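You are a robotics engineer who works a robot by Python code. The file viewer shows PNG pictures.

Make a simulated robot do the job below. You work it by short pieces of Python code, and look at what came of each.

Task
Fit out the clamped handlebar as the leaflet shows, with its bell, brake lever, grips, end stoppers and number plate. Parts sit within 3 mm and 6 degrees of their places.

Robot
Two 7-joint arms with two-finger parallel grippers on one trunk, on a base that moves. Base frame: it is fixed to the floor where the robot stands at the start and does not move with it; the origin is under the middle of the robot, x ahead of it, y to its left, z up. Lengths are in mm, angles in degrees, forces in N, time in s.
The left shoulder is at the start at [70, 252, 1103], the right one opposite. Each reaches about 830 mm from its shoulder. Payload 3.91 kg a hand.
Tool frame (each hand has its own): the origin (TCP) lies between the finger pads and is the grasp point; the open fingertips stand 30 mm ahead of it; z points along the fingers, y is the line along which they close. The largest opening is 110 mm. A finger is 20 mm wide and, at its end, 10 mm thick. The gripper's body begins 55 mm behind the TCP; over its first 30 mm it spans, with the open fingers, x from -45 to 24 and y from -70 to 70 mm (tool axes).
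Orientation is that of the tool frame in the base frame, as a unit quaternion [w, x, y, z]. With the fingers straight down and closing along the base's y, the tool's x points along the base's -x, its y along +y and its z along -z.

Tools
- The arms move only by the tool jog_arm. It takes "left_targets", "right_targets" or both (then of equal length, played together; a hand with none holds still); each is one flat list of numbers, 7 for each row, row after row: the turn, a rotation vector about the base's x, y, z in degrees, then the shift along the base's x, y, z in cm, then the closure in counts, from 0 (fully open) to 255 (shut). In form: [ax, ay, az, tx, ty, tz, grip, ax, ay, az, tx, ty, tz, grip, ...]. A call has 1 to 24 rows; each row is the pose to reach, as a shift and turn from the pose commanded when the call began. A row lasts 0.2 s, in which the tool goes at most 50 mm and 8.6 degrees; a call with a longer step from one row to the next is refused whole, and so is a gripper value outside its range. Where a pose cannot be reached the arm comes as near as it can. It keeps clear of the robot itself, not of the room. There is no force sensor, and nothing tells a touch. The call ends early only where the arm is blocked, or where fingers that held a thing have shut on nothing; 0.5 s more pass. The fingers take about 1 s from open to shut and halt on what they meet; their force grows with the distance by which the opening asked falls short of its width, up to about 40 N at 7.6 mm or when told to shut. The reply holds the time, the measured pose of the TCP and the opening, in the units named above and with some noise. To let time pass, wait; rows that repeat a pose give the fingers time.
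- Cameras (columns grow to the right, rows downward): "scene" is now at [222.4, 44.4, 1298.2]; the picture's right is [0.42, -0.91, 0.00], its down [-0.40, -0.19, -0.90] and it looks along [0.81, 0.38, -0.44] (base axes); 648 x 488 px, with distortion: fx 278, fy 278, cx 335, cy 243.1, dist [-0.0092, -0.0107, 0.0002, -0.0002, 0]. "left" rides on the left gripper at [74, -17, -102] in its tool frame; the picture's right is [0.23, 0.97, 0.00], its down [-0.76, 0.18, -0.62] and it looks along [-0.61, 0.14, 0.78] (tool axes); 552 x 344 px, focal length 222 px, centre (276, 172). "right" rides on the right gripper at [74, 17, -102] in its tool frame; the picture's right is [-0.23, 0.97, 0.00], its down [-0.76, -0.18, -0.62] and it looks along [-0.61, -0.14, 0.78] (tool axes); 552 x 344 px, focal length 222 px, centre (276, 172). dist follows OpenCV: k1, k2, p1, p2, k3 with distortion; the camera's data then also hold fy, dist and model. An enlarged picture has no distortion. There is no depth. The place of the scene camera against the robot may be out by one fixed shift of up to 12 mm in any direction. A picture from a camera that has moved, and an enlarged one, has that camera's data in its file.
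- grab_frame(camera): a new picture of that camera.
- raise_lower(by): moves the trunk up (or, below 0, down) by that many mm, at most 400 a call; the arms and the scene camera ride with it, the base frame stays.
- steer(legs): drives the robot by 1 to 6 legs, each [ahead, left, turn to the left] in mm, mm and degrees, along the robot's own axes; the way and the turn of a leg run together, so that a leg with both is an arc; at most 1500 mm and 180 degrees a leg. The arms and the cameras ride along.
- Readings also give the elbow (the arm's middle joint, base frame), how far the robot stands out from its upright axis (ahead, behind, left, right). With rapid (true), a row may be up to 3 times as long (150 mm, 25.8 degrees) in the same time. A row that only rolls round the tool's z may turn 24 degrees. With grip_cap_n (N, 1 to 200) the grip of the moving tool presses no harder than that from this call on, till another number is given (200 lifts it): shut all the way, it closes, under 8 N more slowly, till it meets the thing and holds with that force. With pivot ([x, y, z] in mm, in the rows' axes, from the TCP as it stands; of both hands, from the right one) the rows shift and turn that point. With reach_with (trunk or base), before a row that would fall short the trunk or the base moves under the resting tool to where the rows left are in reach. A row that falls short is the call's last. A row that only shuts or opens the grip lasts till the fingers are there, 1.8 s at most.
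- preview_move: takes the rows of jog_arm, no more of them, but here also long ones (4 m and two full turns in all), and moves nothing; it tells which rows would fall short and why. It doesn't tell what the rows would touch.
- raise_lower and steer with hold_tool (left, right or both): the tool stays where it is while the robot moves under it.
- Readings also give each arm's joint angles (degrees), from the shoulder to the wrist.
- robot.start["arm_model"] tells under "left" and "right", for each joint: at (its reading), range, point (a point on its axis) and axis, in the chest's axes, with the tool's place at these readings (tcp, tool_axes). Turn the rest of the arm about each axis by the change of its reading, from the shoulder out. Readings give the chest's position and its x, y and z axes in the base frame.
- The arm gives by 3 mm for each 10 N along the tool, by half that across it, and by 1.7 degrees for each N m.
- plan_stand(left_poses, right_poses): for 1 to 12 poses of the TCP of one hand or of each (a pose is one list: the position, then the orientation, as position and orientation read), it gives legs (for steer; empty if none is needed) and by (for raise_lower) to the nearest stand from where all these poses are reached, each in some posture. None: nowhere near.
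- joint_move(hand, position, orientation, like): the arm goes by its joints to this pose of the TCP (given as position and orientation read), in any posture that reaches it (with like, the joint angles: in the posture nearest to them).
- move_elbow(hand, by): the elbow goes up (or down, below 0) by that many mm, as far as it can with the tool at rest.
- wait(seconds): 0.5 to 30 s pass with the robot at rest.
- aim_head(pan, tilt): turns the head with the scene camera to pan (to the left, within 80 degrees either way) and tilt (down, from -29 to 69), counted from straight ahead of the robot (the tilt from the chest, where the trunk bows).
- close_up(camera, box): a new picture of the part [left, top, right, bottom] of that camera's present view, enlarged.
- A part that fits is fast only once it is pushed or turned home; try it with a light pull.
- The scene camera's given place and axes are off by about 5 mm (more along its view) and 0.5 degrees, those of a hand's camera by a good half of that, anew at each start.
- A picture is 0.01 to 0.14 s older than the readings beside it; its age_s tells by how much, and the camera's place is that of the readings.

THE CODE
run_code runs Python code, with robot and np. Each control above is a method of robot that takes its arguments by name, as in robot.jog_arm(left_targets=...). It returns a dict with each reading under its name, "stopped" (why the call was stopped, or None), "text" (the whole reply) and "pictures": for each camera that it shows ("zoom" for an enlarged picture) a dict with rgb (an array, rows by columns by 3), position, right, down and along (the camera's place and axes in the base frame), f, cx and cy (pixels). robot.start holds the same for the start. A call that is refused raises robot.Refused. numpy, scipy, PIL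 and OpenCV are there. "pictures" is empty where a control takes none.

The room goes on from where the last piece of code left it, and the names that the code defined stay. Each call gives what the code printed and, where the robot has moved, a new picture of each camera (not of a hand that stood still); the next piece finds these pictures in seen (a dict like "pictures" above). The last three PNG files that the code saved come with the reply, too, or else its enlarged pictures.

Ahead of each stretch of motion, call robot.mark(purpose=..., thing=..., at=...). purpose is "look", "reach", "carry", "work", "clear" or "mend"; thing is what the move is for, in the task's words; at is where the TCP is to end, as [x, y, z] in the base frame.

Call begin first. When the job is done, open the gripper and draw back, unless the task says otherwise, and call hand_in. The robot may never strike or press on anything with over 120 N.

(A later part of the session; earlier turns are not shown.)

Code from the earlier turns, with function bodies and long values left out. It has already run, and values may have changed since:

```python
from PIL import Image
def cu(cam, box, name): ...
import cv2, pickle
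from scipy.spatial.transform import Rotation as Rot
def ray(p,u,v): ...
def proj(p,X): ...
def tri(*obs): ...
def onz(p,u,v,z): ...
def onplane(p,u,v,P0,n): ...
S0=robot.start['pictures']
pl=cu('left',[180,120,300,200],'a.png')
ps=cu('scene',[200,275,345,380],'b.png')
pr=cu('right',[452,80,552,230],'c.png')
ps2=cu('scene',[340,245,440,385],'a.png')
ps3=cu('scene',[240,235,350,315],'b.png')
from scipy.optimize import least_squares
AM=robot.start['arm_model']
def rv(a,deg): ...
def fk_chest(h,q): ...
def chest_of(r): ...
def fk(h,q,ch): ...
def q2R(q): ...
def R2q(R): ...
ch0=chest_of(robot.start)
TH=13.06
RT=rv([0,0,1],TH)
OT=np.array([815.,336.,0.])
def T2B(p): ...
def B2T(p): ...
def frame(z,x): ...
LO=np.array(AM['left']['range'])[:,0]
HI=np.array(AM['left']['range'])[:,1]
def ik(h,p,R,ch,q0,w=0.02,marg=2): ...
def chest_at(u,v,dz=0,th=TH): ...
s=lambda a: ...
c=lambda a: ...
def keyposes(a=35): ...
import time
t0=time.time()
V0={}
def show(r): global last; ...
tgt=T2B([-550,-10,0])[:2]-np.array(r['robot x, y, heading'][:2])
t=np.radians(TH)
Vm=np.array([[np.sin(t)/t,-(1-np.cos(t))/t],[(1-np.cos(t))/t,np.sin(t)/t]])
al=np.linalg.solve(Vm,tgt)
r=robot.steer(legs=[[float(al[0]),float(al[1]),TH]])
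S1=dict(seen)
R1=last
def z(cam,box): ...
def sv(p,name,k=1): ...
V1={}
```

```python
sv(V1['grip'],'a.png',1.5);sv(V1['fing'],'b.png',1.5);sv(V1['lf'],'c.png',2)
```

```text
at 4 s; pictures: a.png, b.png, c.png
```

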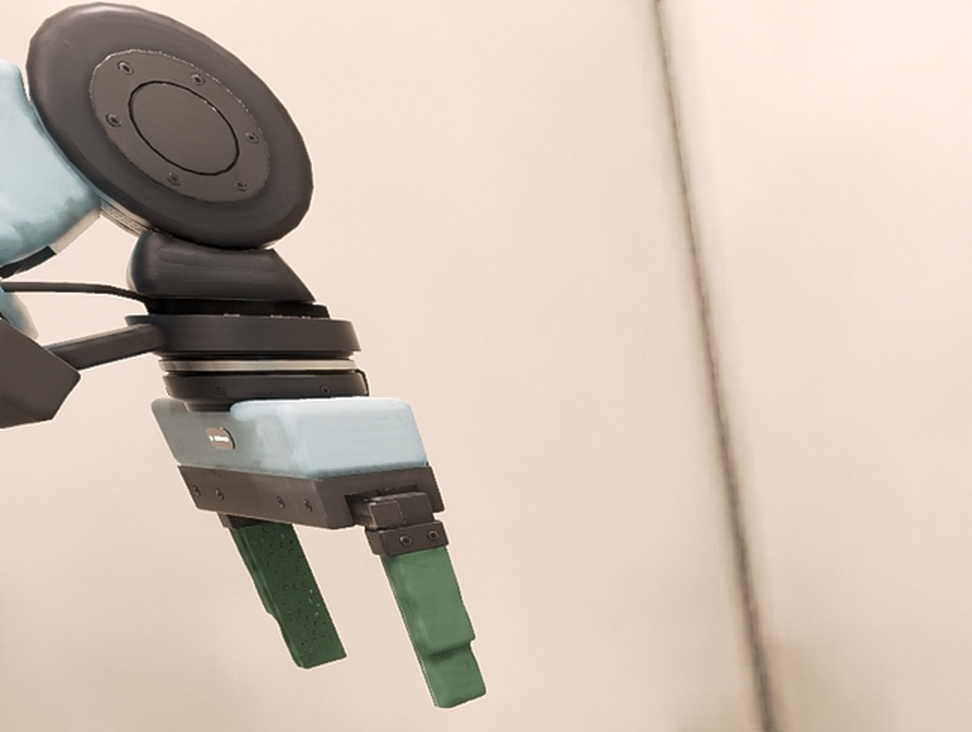

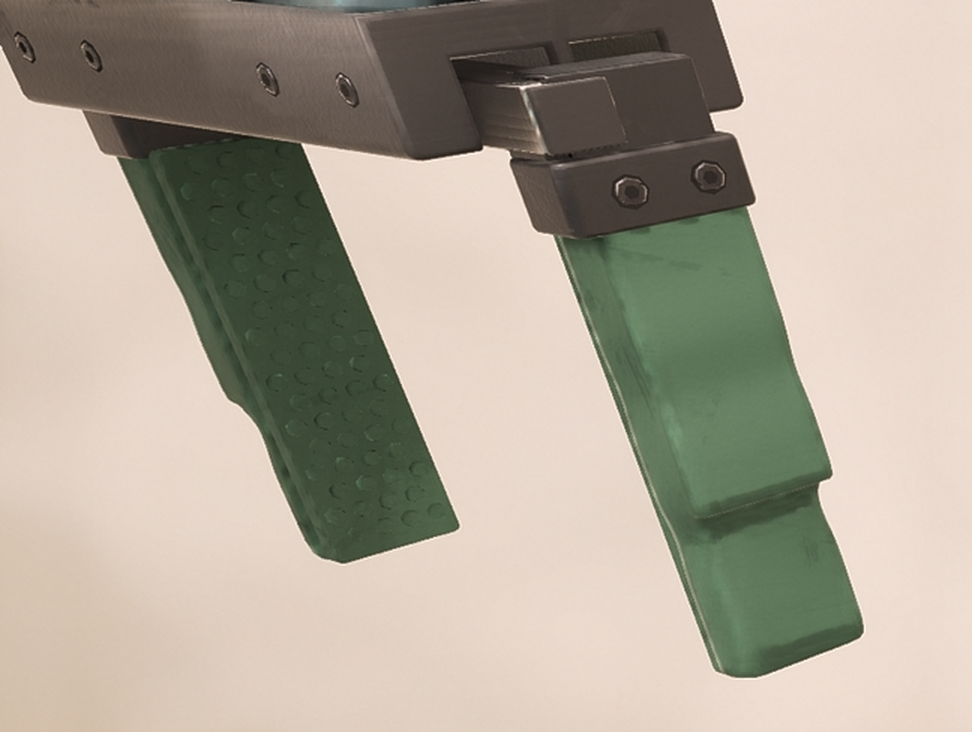

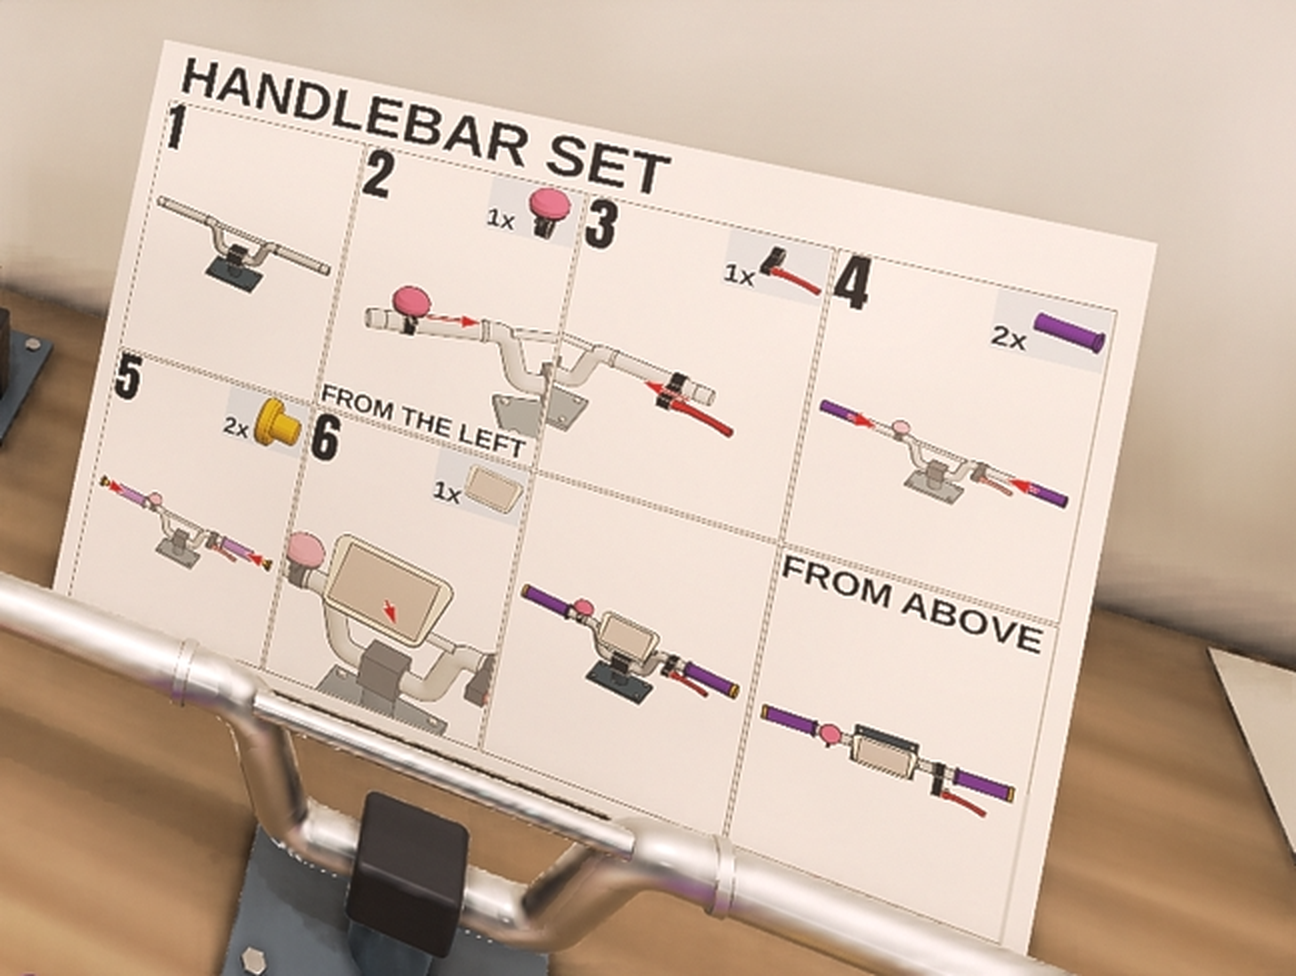

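```python
print({k:v for k,v in S1['scene'].items() if k!='rgb'})
def tool(r,h): return np.array(r[h+'_position'],float), q2R(r[h+'_orientation'])
p,R=tool(R1,'left')
for X in [[10,55,30],[-10,55,30],[10,-55,30],[10,-65,30],[-10,-65,30],[24,-55,-55],[-24,-55,-55]]:
    print(X,proj(V1['fing'],p+R@np.array(X))*1.5)
robot.mark(purpose='look',thing='handlebar',at=[510,734,1303])
r=robot.aim_head(pan=0,tilt=66);show(r)
print({k:v for k,v in r['pictures']['scene'].items() if k!='rgb'})
```

```text
{'position': array([ 429.6,  282.7, 1416.9]), 'right': array([ 0.61, -0.79,  0.  ]), 'down': array([-0.35, -0.27, -0.9 ]), 'along': array([ 0.71,  0.55, -0.44]), 'f': 278.0, 'cx': 335.0, 'cy': 243.1, 'fy': 278.0, 'dist': array([-0.01, -0.01,  0.  , -0.  ,  0.  ]), 'model': 'radial', 'age_s': 0.021}
[10, 55, 30] [298.15 545.76]
[-10, 55, 30] [425.16 509.49]
[10, -55, 30] [675.15 654.28]
[10, -65, 30] [714.02 665.47]
[-10, -65, 30] [838.03 619.01]
[24, -55, -55] [357.43 132.72]
[-24, -55, -55] [717.72  76.85]
t: 5.9
left_position: [508.8, 734.6, 1303.8]
left_orientation: [-0.001, -0.113, 0.994, 0.001]
left_opening: 109.9
left_joint angles: [20.8, 122.2, 18.5, 97.6, 126.0, -104.4, 16.8]
left_elbow: [216.3, 728.2, 1400.3]
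right_position: [777.6, -36.6, 1246.0]
right_orientation: [0.0, -0.112, 0.994, 0.0]
right_opening: 110.3
right_joint angles: [-4.4, 134.8, 33.4, 98.7, 130.9, -87.2, 29.5]
right_elbow: [536.2, -228.3, 1431.8]
trunk travel left (down, up): [-468.0, 46.0]
robot x, y, heading: [279.9, 201.5, 13.0]
stands out: [483.0, 280.0, 604.0, 557.0]
chest position: [296.1, 205.5, 1218.8]
chest axes: [[0.9294, 0.2131, -0.3013], [-0.2235, 0.9747, 0.0], [0.2937, 0.0673, 0.9535]]
head pan, tilt: [0.1, 66.0]
Traceback (most recent call last):
  File "code12", line 8, in <module>
    print({k:v for k,v in r['pictures']['scene'].items() if k!='rgb'})
                          ~~~~~~~~~~~~~^^^^^^^^^
KeyError: 'scene'
at 6 s; pictures: scene
```

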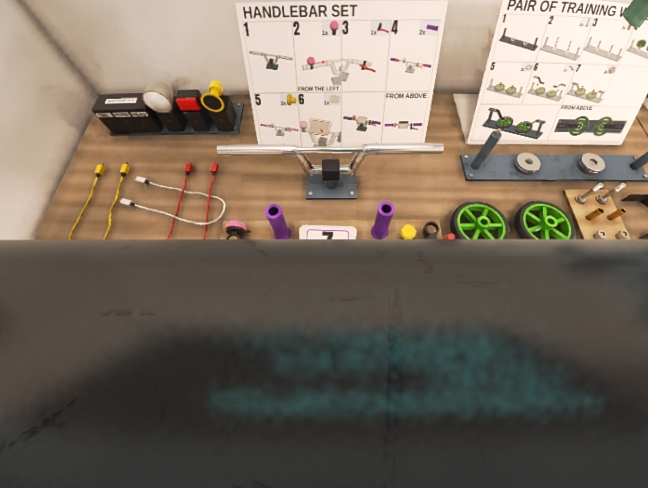

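```python
S2=dict(seen);R2=last
print({k:v for k,v in S2['scene'].items() if k!='rgb'}, B2T(S2['scene']['position']),B2T(S1['scene']['position']))
V2={}
for n,b in dict(barL=[210,115,302,184],barR=[358,115,450,184],barC=[285,135,377,204],bell=[215,190,297,252],lever=[365,185,465,260]).items():
    V2[n]=z('scene',b)
sv(V2['barL'],'a.png',1.5);sv(V2['barR'],'b.png',1.5);sv(V2['barC'],'c.png',1.5)
```

```text
{'position': array([ 409.4,  232. , 1355.3]), 'right': array([ 0.22, -0.97,  0.  ]), 'down': array([-0.89, -0.21, -0.41]), 'along': array([ 0.4 ,  0.09, -0.91]), 'f': 278.0, 'cx': 335.0, 'cy': 243.1, 'fy': 278.0, 'dist': array([-0.01, -0.01,  0.  , -0.  ,  0.  ]), 'model': 'radial', 'age_s': 0.045} [-418.61   -9.66 1355.3 ] [-387.48   35.17 1416.9 ]
at 6 s; pictures: a.png, b.png, c.png
```

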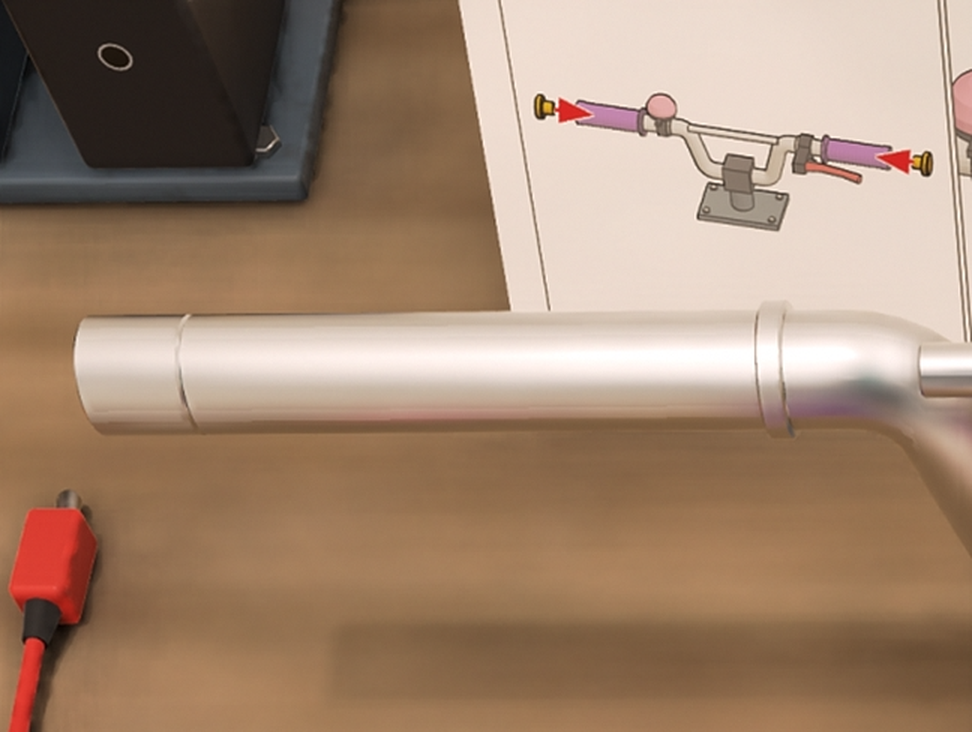

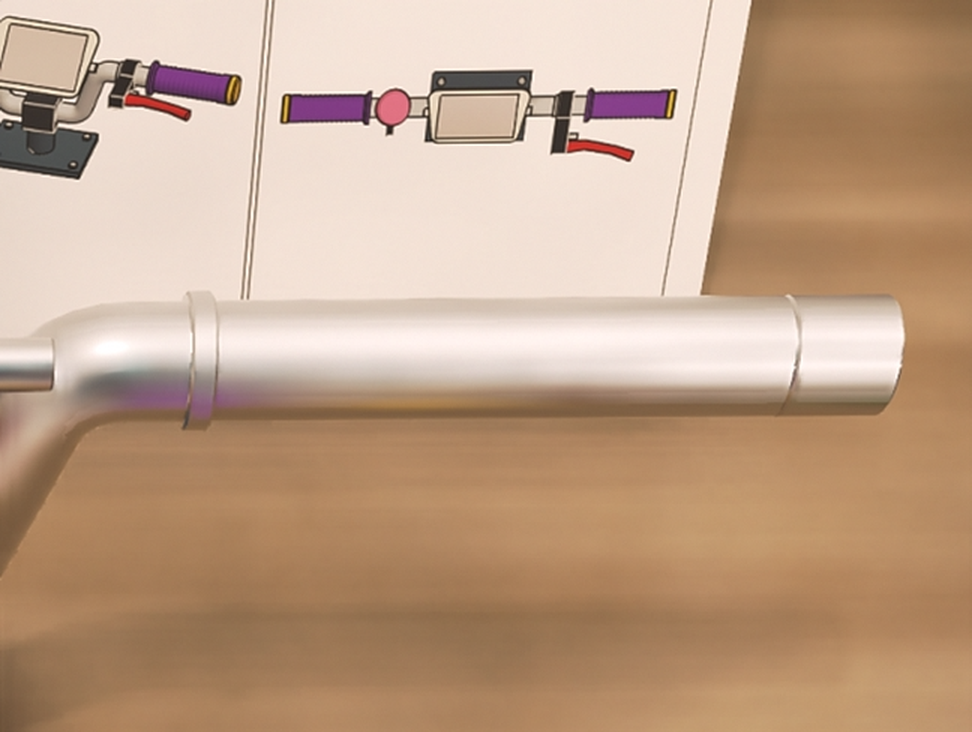

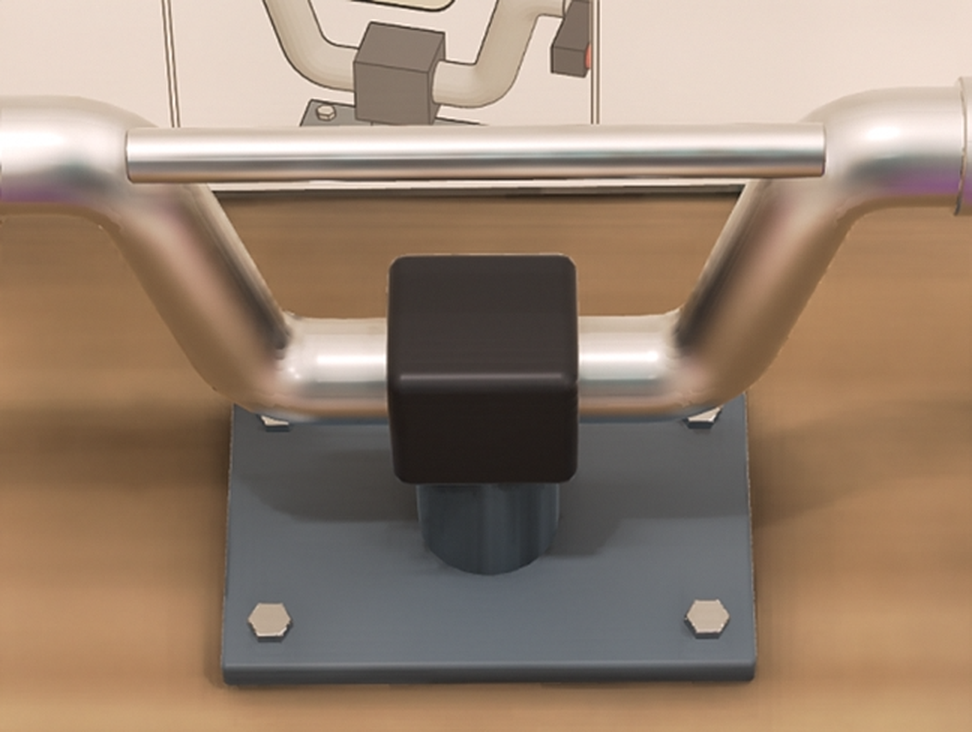

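```python
r=robot.aim_head(pan=0,tilt=38);show(r)
```

```text
t: 7.2
left_position: [508.8, 734.6, 1303.8]
left_orientation: [-0.001, -0.113, 0.994, 0.001]
left_opening: 109.9
left_joint angles: [20.8, 122.2, 18.5, 97.6, 126.0, -104.4, 16.8]
left_elbow: [216.3, 728.2, 1400.3]
right_position: [777.6, -36.6, 1246.1]
right_orientation: [0.0, -0.112, 0.994, 0.0]
right_opening: 110.3
right_joint angles: [-4.4, 134.8, 33.4, 98.7, 130.9, -87.2, 29.5]
right_elbow: [536.2, -228.3, 1431.8]
trunk travel left (down, up): [-468.0, 46.0]
robot x, y, heading: [280.0, 201.5, 13.0]
stands out: [483.0, 280.0, 604.0, 557.0]
chest position: [296.1, 205.5, 1218.8]
chest axes: [[0.9294, 0.2131, -0.3013], [-0.2235, 0.9747, 0.0], [0.2937, 0.0673, 0.9535]]
head pan, tilt: [0.1, 38.1]
at 7 s; pictures: scene
```

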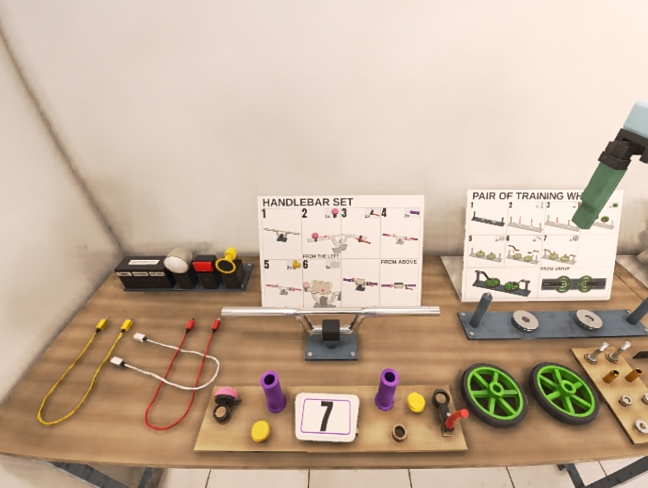

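```python
S3=dict(seen);R3=last
print(B2T(S3['scene']['position']))
V3={}
for n,b in dict(barL=[213,278,305,347],barR=[355,278,447,347],barC=[285,298,377,367],bell=[190,375,298,456],lever=[368,375,476,456],plate=[280,380,372,449],gripL=[235,360,315,420],gripR=[350,360,430,420],lf=[250,185,430,320],p6=[290,255,362,309],p78=[338,250,426,316],p23=[300,200,380,260],fing=[500,120,648,232],bell2=[190,378,262,432],lever2=[410,382,482,436]).items():
    V3[n]=z('scene',b)
sv(V3['bell'],'a.png',1.5);sv(V3['lever'],'b.png',1.5);sv(V3['plate'],'c.png',1.5)
```

```text
[-385.89   -9.75 1396.1 ]
at 7 s; pictures: a.png, b.png, c.png
```

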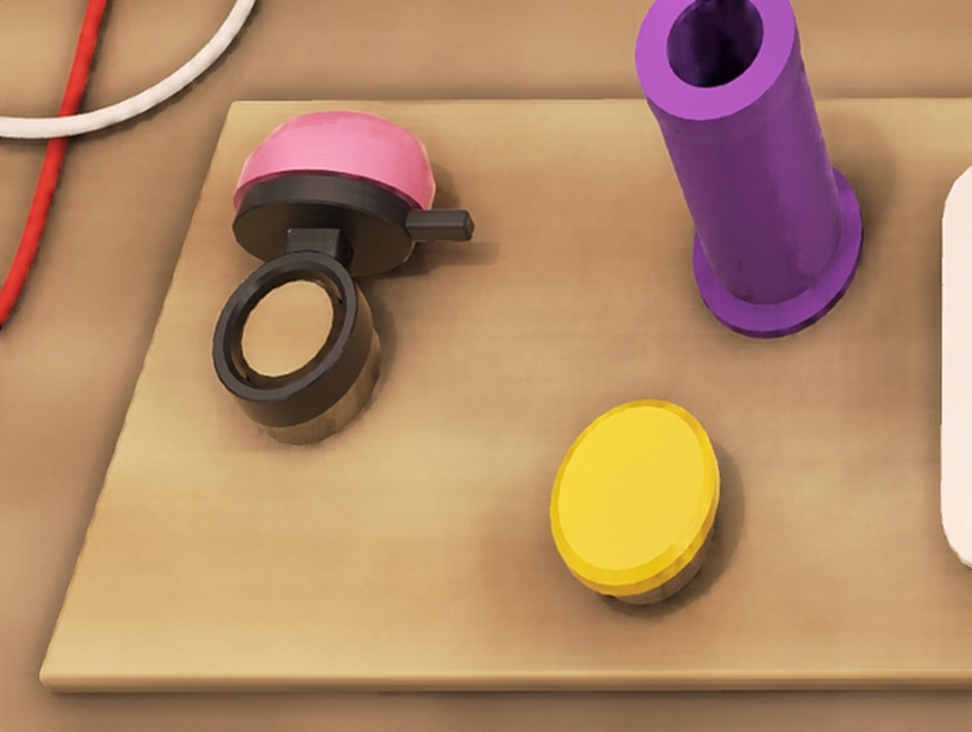

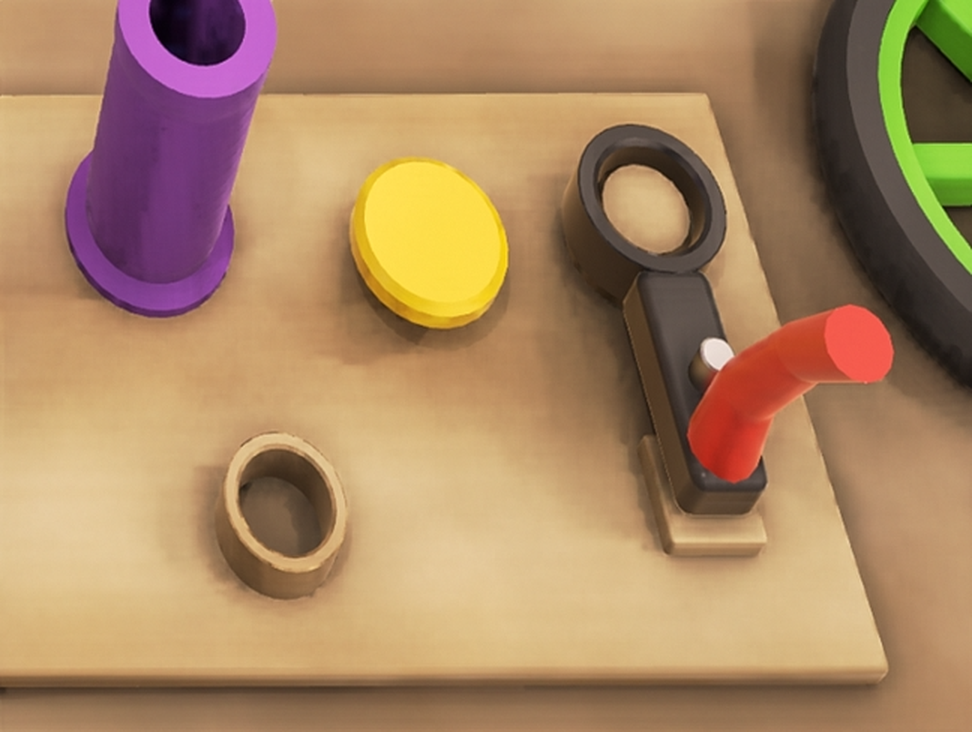

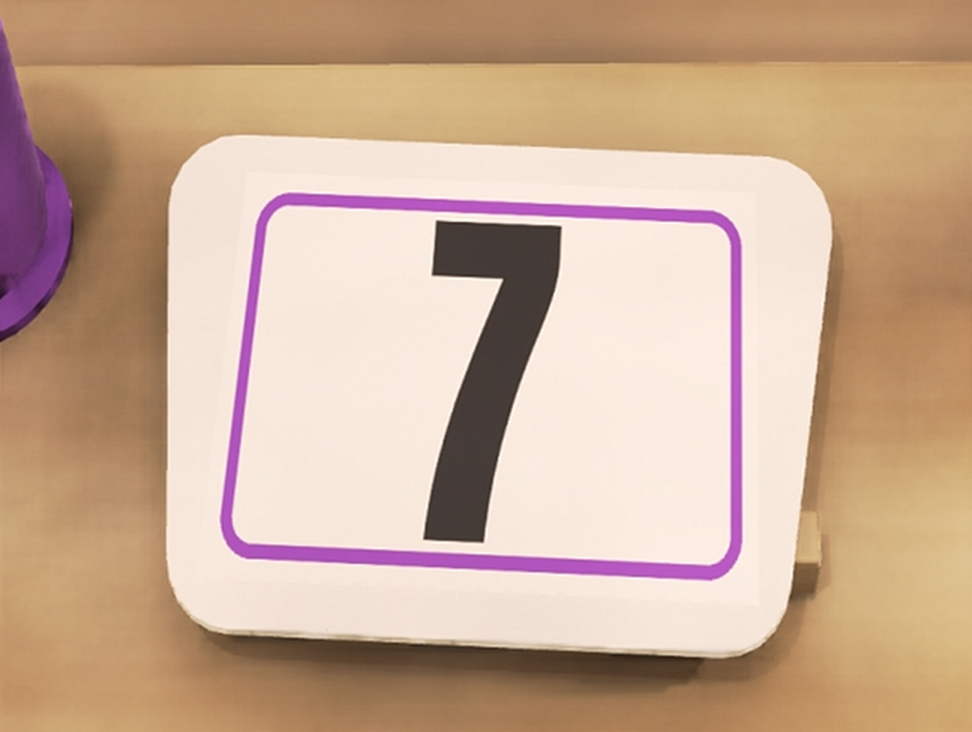

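```python
sv(V0['bell'],'a.png',1.5);sv(V0['lever'],'b.png',1.5);sv(V0['plate'],'c.png',1.5)
```

```text
at 7 s; pictures: a.png, b.png, c.png
```

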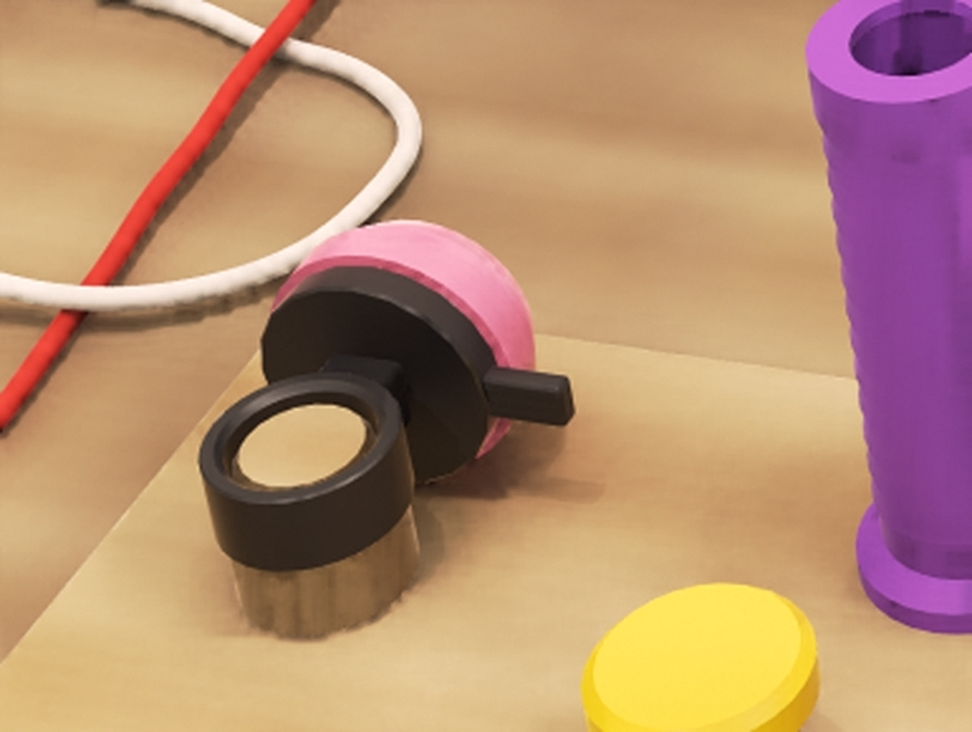

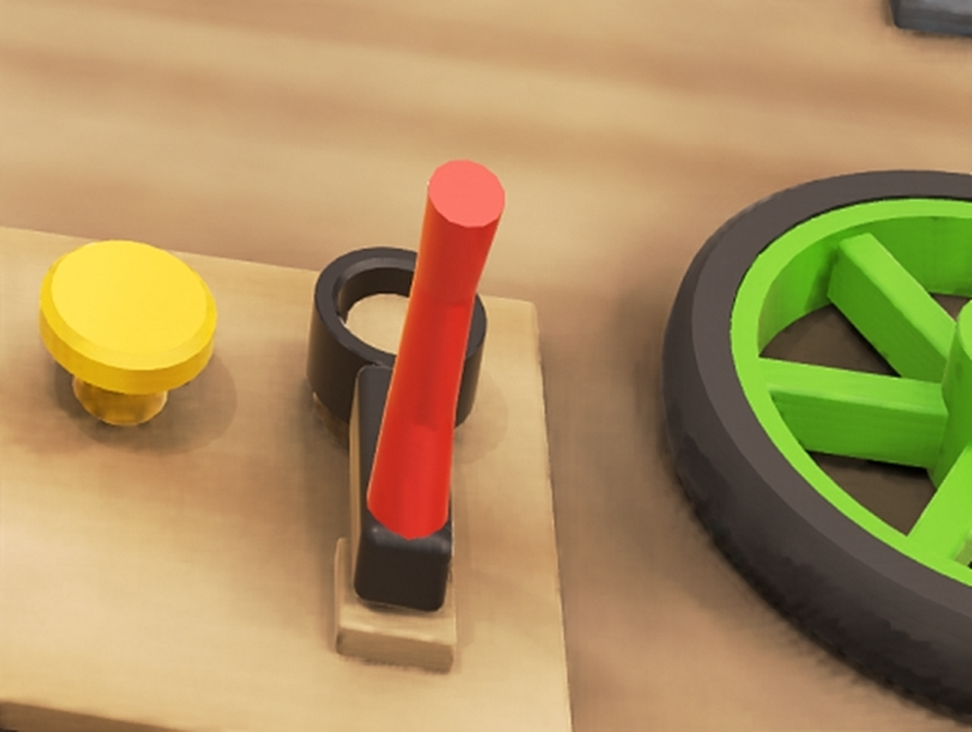

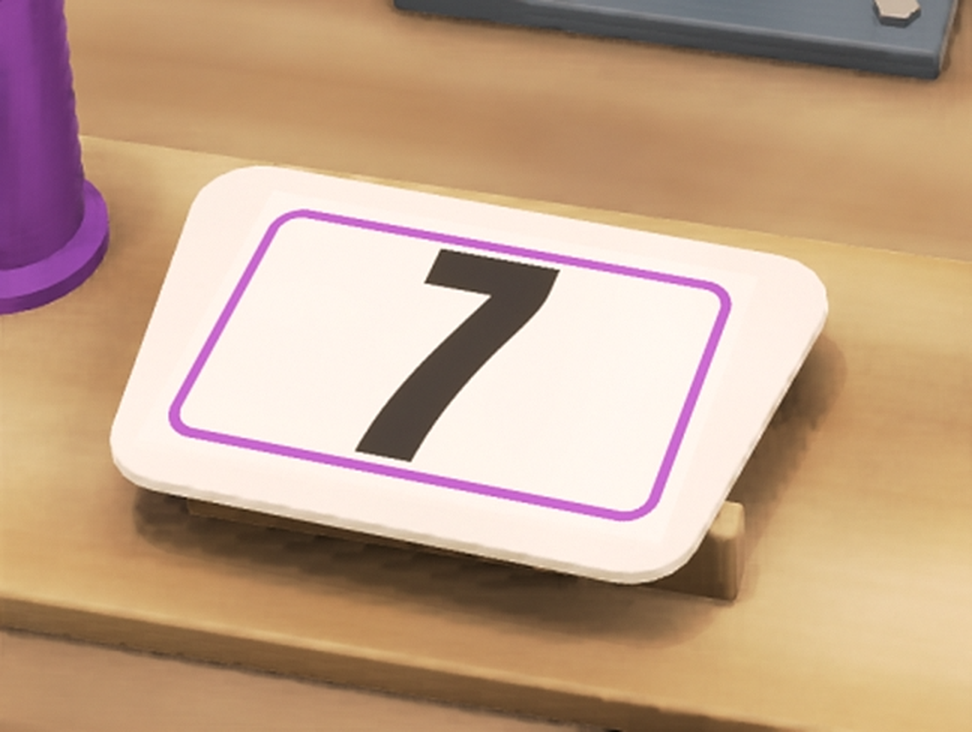

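```python
sv(V1['Lbell'],'a.png',1.5);sv(V1['Lbar'],'b.png',1.5);sv(V1['Rbar'],'c.png',1.5)
```

```text
at 7 s; pictures: a.png, b.png, c.png
```

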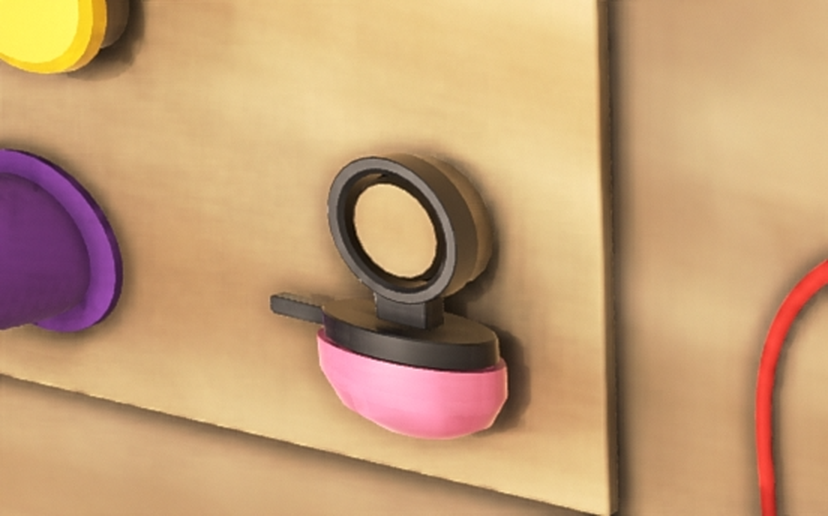

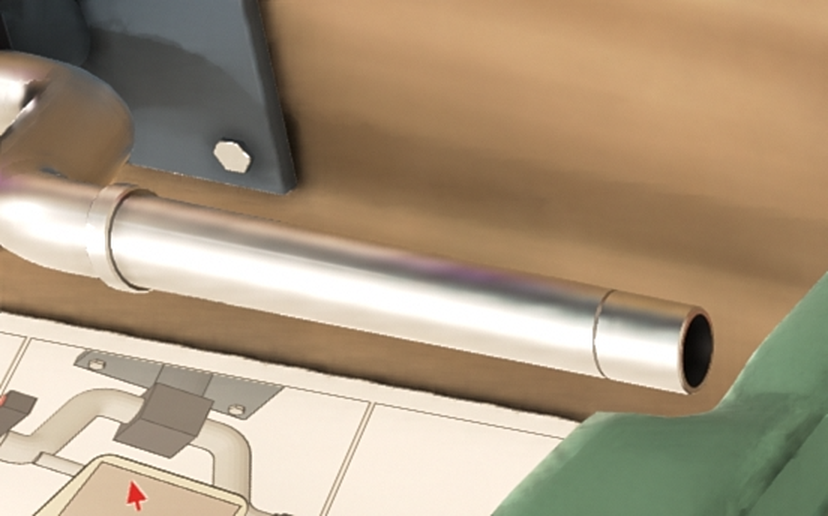

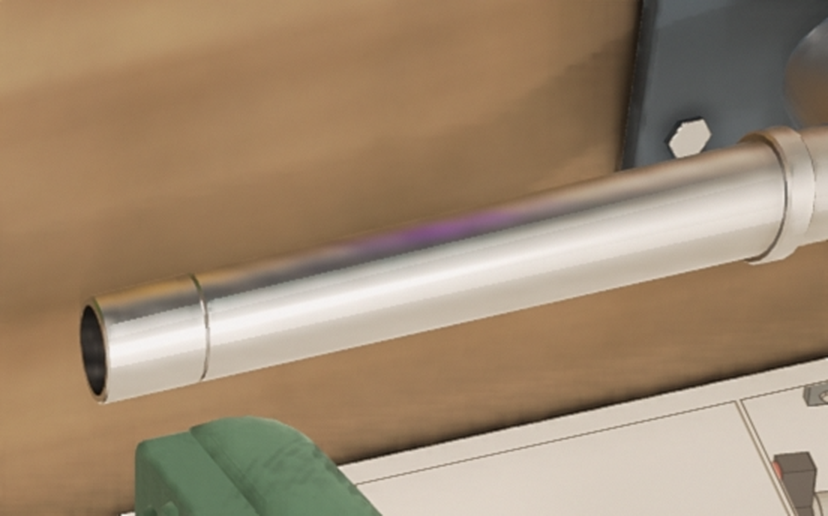

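```python
V3['Lf1']=z('left',[140,85,232,142]);V3['Lf2']=z('left',[325,125,417,182])
V3['Rf1']=z('right',[135,125,227,182]);V3['Rf2']=z('right',[320,85,412,142])
def mosaic(ps,name,cols=2,k=1):
    ims=[p['rgb'] if isinstance(p,dict) else p for p in ps]
    H=max(i.shape[0] for i in ims);W=max(i.shape[1] for i in ims)
    rows=(len(ims)+cols-1)//cols
    M=np.zeros((H*rows,W*cols,3),np.uint8)
    for j,i in enumerate(ims): M[(j//cols)*H:(j//cols)*H+i.shape[0],(j%cols)*W:(j%cols)*W+i.shape[1]]=i
    sv(M,name,k)
ims=[]
for n,h in [('Lf1','left'),('Lf2','left'),('Rf1','right'),('Rf2','right')]:
    p,R=tool(R3,h);im=V3[n]['rgb'].copy()
    for y in [55,-55]:
        pts=proj(V3[n],[p+R@np.array(X) for X in [[10,y,-30],[10,y,30],[-10,y,30],[-10,y,-30]]])
        cv2.polylines(im,[np.round((pts-.5)*16).astype(np.int32)],False,(255,0,0),1,cv2.LINE_AA,4)
    ims.append(im)
    print(n,R.T@(V3[n]['position']-p),R.T@V3[n]['along'],R.T@V3[n]['right'])
mosaic(ims,'a.png')
sv(V3['fing'],'b.png',1.5)
mosaic([V3['barL'],V3['barR'],V3['barC'],V1['barC']],'c.png')
```

```text
Lf1 [  72.72  -18.88 -102.41] [-0.61  0.14  0.78] [0.23 0.97 0.  ]
Lf2 [  72.72  -18.88 -102.41] [-0.61  0.14  0.78] [0.23 0.97 0.  ]
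Rf1 [  74.55   16.71 -103.7 ] [-0.61 -0.14  0.78] [-0.23  0.97 -0.  ]
Rf2 [  74.55   16.71 -103.7 ] [-0.61 -0.14  0.78] [-0.23  0.97 -0.  ]
at 7 s; pictures: a.png, b.png, c.png
```

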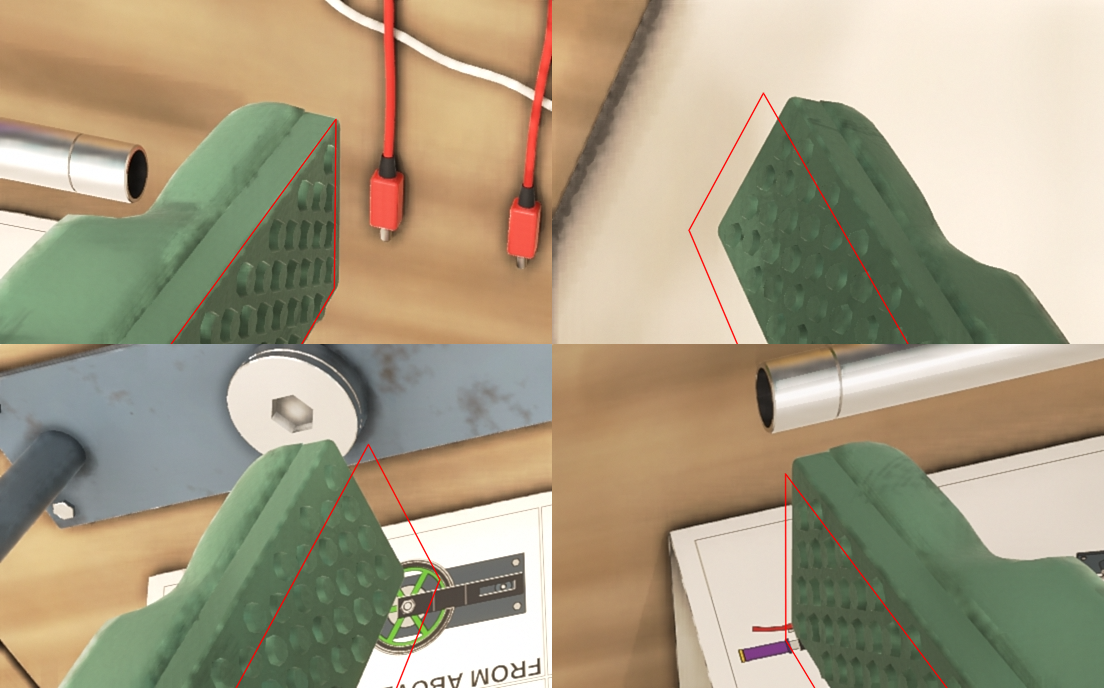

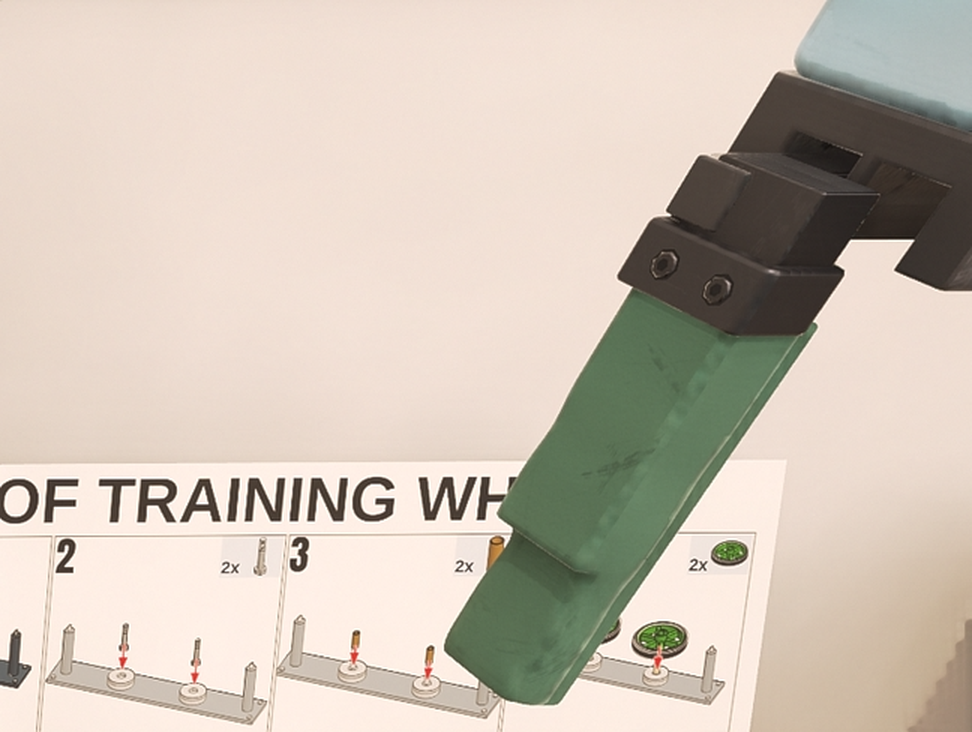

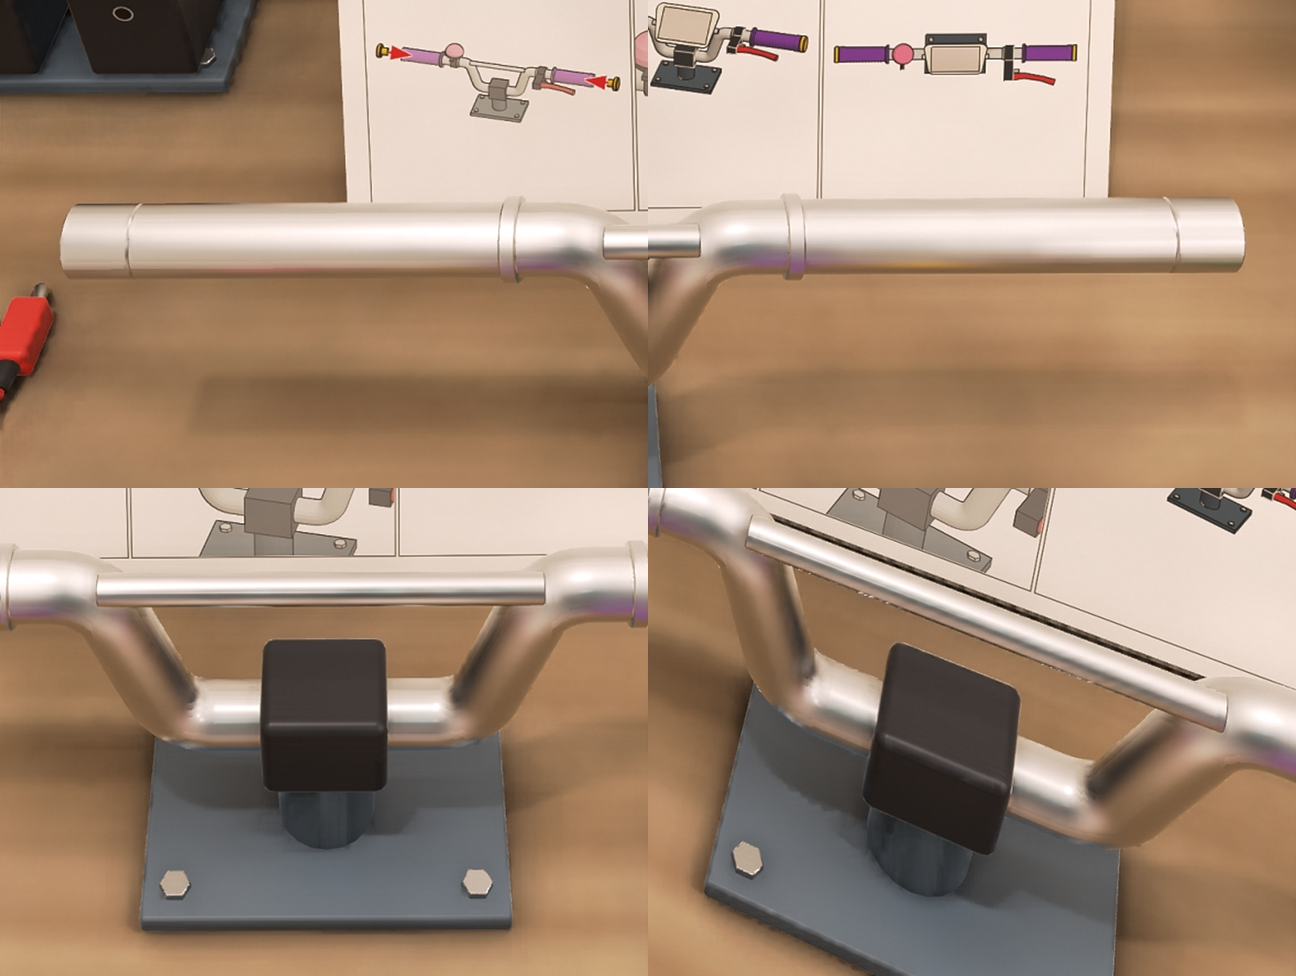

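```python
def camR(p): 
    M=np.stack([p['right'],p['down'],p['along']],1);U,_,Vt=np.linalg.svd(M);return U@Vt
for r_,S in [(robot.start,S0),(R1,S1)]:
    for h in ['left','right']:
        p,R=tool(r_,h);print(h,R.T@(S[h]['position']-p),np.round(R.T@camR(S[h]),4).T.tolist())
def nomR(h):
    sg=1 if h=='left' else -1
    r_=np.array([sg*np.sin(np.radians(13.2)),np.cos(np.radians(13.2)),0]);a=np.array([-np.cos(np.radians(13.2))*0.6225,sg*np.sin(np.radians(13.2))*0.6225,np.sqrt(1-.6225**2)])
    return np.stack([r_,np.cross(a,r_),a],1)
NOM={'left':(np.array([74.,-17,-102]),nomR('left')),'right':(np.array([74.,17,-102]),nomR('right'))}
SH={} # shots
def addshot(name,cam,r_,pic=None):
    if cam=='scene': SH[name]=dict(cam=cam,p=np.array(pic['position'],float),R=camR(pic),head=r_['robot x, y, heading'][2])
    else:
        p,R=tool(r_,cam);SH[name]=dict(cam=cam,p=p,R=R)
addshot('s0','scene',robot.start,S0['scene']);addshot('s1','scene',R1,S1['scene']);addshot('s2','scene',R2,S2['scene']);addshot('s3','scene',R3,S3['scene'])
addshot('l0','left',robot.start);addshot('r0','right',robot.start);addshot('l1','left',R3);addshot('r1','right',R3)
SH['l1']['p']=(SH['l1']['p']+tool(R1,'left')[0])/2;SH['r1']['p']=(SH['r1']['p']+tool(R1,'right')[0])/2
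OB=[]
def ob(n,sh,pic,u,v,k=1,sig=1.5): OB.append((n,sh,(u/k-pic['cx'])/pic['f'],(v/k-pic['cy'])/pic['f'],sig/pic['f']))
K=1.5
ob('tFL','l0',pl,462,62);ob('tFL','s0',ps,40,295);ob('tFL','s3',V3['bell'],40,678,K)
ob('tBL','l0',pl,460,216);ob('tBL','s3',V3['bell'],233,101,K);ob('tBL','l1',V1['Lbell'],610,516,K,3)
ob('tFR','r0',pr,388,72,1,2);ob('tFR','s0',ps2,436,452);ob('tFR','s3',V3['lever'],887,668,K)
ob('tBR','r0',pr,384,166,1,2);ob('tBR','s0',V0['lever'],533,302,K);ob('tBR','s3',V3['lever'],707,94,K)
ob('bpeg','l0',pl,396,165);ob('bpeg','s0',V0['bell'],302,445,K);ob('bpeg','s3',V3['bell'],288,328,K);ob('bpeg','l1',V1['Lbell'],396,230,K)
ob('bring','s0',V0['bell'],300,438,K);ob('bring','s3',V3['bell'],285,327,K);ob('bring','l1',V1['Lbell'],392,229,K)
ob('bthumb','s0',V0['bell'],568,401,K);ob('bthumb','s3',V3['bell'],469,225,K);ob('bthumb','l1',V1['Lbell'],276,303,K,3)
ob('lring','s0',V0['lever'],400,312,K,3);ob('lring','s3',V3['lever'],651,200,K);ob('lring','r0',pr,439,144)
ob('ltip','s0',V0['lever'],466,193,K);ob('ltip','s3',V3['lever'],858,343,K);ob('ltip','r0',pr,540,139,1,2)
ob('stR','s0',V0['lever'],128,293,K);ob('stR','s3',V3['lever'],432,231,K)
ob('stL','s3',V3['bell'],632,488,K);ob('stL','l0',pl,257,123);ob('stL','s0',ps,262,257)
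ob('gL','l0',pl,220,274);ob('gL','s0',ps3,187,345);ob('gL','s3',V3['bell'],715,36,K,2)
ob('gR','s0',ps2,226,200);ob('gR','s3',V3['lever'],197,15,K,2)
ob('7a','s0',V0['plate'],441,250,K);ob('7a','s3',V3['plate'],436,221,K);ob('7a','l0',pl,95,188)
ob('7b','s0',V0['plate'],559,269,K);ob('7b','s3',V3['plate'],561,226,K);ob('7b','l0',pl,58,186)
ob('7c','s0',V0['plate'],355,451,K);ob('7c','s3',V3['plate'],423,540,K);ob('7c','l0',pl,78,118)
ob('eL','l1',V1['Lbar'],697,349,K);ob('eL','s2',V2['barL'],92,375,K,3);ob('eL','s3',V3['barL'],68,241,1,3);ob('eL','s0',V0['barL'],84,157,1,3)
ob('eR','r1',V1['Rbar'],94,350,K);ob('eR','s2',V2['barR'],886,354,K,3);ob('eR','s3',V3['barR'],1237-648,235,1,3);ob('eR','r0',pr,482,305);ob('eR','s0',V0['barR'],571,250,1,3)
ob('bFL','l0',pl,181,297);ob('bFL','s0',ps3,412,396);ob('bFL','s2',V2['barC'],269,619,K);ob('bFL','s3',V3['barC'],175,883-488);ob('bFL','s1',V1['barC'],747-648,859-488)
ob('bFR','l0',pl,43,298);ob('bFR','s0',ps3,613,421);ob('bFR','s2',V2['barC'],708,616,K);ob('bFR','s3',V3['barC'],477,882-488)
ob('bBL','s0',ps3,444,324);ob('bBL','l1',V1['Lbar'],232,157,K)
ob('bBR','s0',ps3,635,347);ob('bBR','r1',V1['Rbar'],690,138,K)
ob('cL','s2',V2['barC'],128,155,K);ob('cL','s3',V3['barC'],98,590-488);ob('cL','s1',V1['barC'],750-648,530-488,1,2);ob('cL','s0',V0['barL'],519,194,1,2)
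ob('cR','s2',V2['barC'],823,150,K);ob('cR','s3',V3['barC'],544,588-488);ob('cR','s1',V1['barC'],1223-648,713-488,1,2);ob('cR','s0',V0['barR'],62,192,1,2)
# tool points seen: (toolshot, point), by shot
TO=[]
def tob(ts,X,sh,pic,u,v,k=1,sig=3): TO.append((ts,np.array(X,float),sh,(u/k-pic['cx'])/pic['f'],(v/k-pic['cy'])/pic['f'],sig/pic['f']))
tob('l1',[1,-1,1],'l1',V3['Lf1'],340,118);tob('l1',[-1,-1,1],'l1',V3['Lf1'],338,284)
tob('l1',[1,1,1],'l1',V3['Lf2'],792-552,95);tob('l1',[-1,1,1],'l1',V3['Lf2'],718-552,231)
tob('r1',[1,-1,1],'r1',V3['Rf1'],331,438-344);tob('r1',[-1,-1,1],'r1',V3['Rf1'],402,573-344)
tob('r1',[1,1,1],'r1',V3['Rf2'],793-552,459-344);tob('r1',[-1,1,1],'r1',V3['Rf2'],792-552,623-344)
tob('l1',[1,1,1],'s1',V1['fing'],343,562,K);tob('l1',[-1,1,1],'s1',V1['fing'],460,528,K);tob('l1',[1,-1,1],'s1',V1['fing'],715,671,K)
tob('r1',[1,1,1],'s3',V3['fing'],558,704,K)
def rvec(w): return Rot.from_rotvec(np.radians(w)).as_matrix()
def BA(verbose=True):
    global CAL,LM,SHC,FG
    names=sorted({o[0] for o in OB});shots=list(SH)
    def unpack(x):
        cal={c_:x[6*i:6*i+6] for i,c_ in enumerate(['scene','left','right'])};shift=x[18:21];fg=x[21:24];b0=x[24:27]
        o=27;sn={s_:x[o+6*i:o+6*i+6] for i,s_ in enumerate(shots)};o+=6*len(shots)
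        return cal,shift,fg,b0,sn,{n:x[o+3*i:o+3*i+3] for i,n in enumerate(names)}
    def poses(cal,shift,b0,sn):
        P={};TP={}
        for s_ in shots:
            d=SH[s_];p=d['p']+sn[s_][:3];R=rvec(sn[s_][3:])@d['R'];k=cal[d['cam']]
            if s_ in('s0','l0','r0'):
                Rb=rvec([0,0,b0[2]]);p=Rb@p+np.r_[b0[:2],0];R=Rb@R
            if d['cam']=='scene': P[s_]=(p+R@k[:3]+rvec([0,0,d['head']])@shift,R@rvec(k[3:]))
            else:
                TP[s_]=(p,R);n=NOM[d['cam']];P[s_]=(p+R@(n[0]+k[:3]),R@n[1]@rvec(k[3:]))
        return P,TP
    def f(x,det=False):
        cal,shift,fg,b0,sn,L=unpack(x);P,TP=poses(cal,shift,b0,sn);res=[]
        for n,s_,a,b,sg in OB:
            c_=P[s_][1].T@(L[n]-P[s_][0]);res+=[(c_[0]/c_[2]-a)/sg,(c_[1]/c_[2]-b)/sg]
        for ts,X,s_,a,b,sg in TO:
            Xw=TP[ts][0]+TP[ts][1]@(X*(np.array([10,55,30])+fg));c_=P[s_][1].T@(Xw-P[s_][0]);res+=[(c_[0]/c_[2]-a)/sg,(c_[1]/c_[2]-b)/sg]
        pri=[cal['scene']/[3,3,5,.4,.4,.4],cal['left']/[2,2,3,.25,.25,.25],cal['right']/[2,2,3,.25,.25,.25],shift/5,fg/[.3,.5,.5],b0/[1,1,.1]]
        for s_ in shots: pri.append(sn[s_]/([1,1,1,.07,.07,.07] if SH[s_]['cam']=='scene' else [.5,.5,.5,.12,.12,.12]))
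        return np.r_[res,np.concatenate(pri)]
    x0=np.zeros(27+6*len(shots)+3*len(names));cal,shift,fg,b0,sn,L=unpack(x0);P,_=poses(cal,shift,b0,sn)
    for n in names:
        A=np.eye(3)*1e-9;b_=np.zeros(3)
        for m,s_,a,b,sg in OB:
            if m==n:
                d=P[s_][1]@np.array([a,b,1]);d/=np.linalg.norm(d);M=np.eye(3)-np.outer(d,d);A+=M;b_+=M@P[s_][0]
        L[n][:]=np.linalg.solve(A,b_)
    so=least_squares(f,x0,loss='soft_l1',f_scale=2,max_nfev=30)
    cal,shift,fg,b0,sn,L=unpack(so.x);CAL=dict(cal,shift=shift);LM=L;SHC,_=poses(cal,shift,b0,sn);FG=fg
    if verbose:
        print(CAL,fg,b0,'cost',so.cost)
        for s_ in shots: print(s_,sn[s_])
        for i,o in enumerate(OB+TO):
            if np.abs(so.fun[2*i:2*i+2]).max()>2: print('  big',o[0],o[1],so.fun[2*i:2*i+2])
        for n in names: print(n,B2T(L[n]))
t0=time.time();BA();print(time.time()-t0)
```

```text
left [  71.41  -17.01 -103.12] [[0.228, 0.9737, 0.0019], [-0.7593, 0.179, -0.6256], [-0.6095, 0.1412, 0.7801]]
right [  74.24   18.25 -103.2 ] [[-0.2254, 0.9743, -0.0009], [-0.7609, -0.1766, -0.6244], [-0.6085, -0.14, 0.7811]]
left [  72.86  -17.82 -101.26] [[0.2284, 0.9736, 0.0009], [-0.7614, 0.1792, -0.623], [-0.6067, 0.1416, 0.7822]]
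right [  74.68   17.95 -103.15] [[-0.2286, 0.9735, -0.0009], [-0.761, -0.1793, -0.6235], [-0.6072, -0.1418, 0.7818]]
{'scene': array([-0.47,  1.04, -4.28,  0.16, -0.39,  0.09]), 'left': array([-3.01, -3.48,  1.19, -0.03, -0.06,  0.03]), 'right': array([-2.84,  0.68,  2.06, -0.15,  0.16,  0.  ]), 'shift': array([1.33, 0.77, 1.31])} [-0.35  0.72 -0.07] [ 0.33  0.37 -0.  ] cost 17.327609951472727
s0 [-0.23 -0.11 -0.26 -0.01  0.02 -0.01]
s1 [ 0.25 -0.07  0.34  0.01 -0.02 -0.  ]
s2 [-0.06  0.08  0.38  0.01 -0.    0.01]
s3 [ 0.05  0.19 -0.4   0.01  0.    0.01]
l0 [ 0.12  0.08  0.1   0.01 -0.06  0.03]
r0 [ 0.01  0.04  0.07  0.04 -0.05  0.02]
l1 [-0.12 -0.01 -0.15 -0.01  0.06 -0.02]
r1 [-0.02 -0.14 -0.04 -0.05  0.02 -0.01]
7a [-152.89   22.19  826.68]
7b [-153.89   -1.01  827.1 ]
7c [-204.38   22.37  826.76]
bBL [ 15.24  54.2  808.75]
bBR [ 14.59 -44.9  809.52]
bFL [-43.47  53.68 808.17]
bFR [-43.34 -44.54 808.94]
bpeg [-175.51  209.37  833.11]
bring [-175.92  209.24  834.87]
bthumb [-152.68  177.66  828.14]
cL [-21.03  70.69 929.85]
cR [-20.37 -61.34 929.74]
eL [-16.42 232.53 924.46]
eR [ -13.79 -222.98  923.95]
gL [-148.    112.37  903.83]
gR [-143.57 -102.98  904.48]
lring [-148.65 -211.4   831.89]
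ltip [-208.72 -211.34  915.65]
stL [-205.19  129.03  833.21]
stR [-155.8  -161.02  833.31]
tBL [-115.45  249.49  805.71]
tBR [-114.63 -240.47  807.61]
tFL [-230.2   248.51  806.28]
tFR [-227.58 -241.33  805.83]
1.4177272319793701
at 7 s; pictures: none, as the robot has not moved
```

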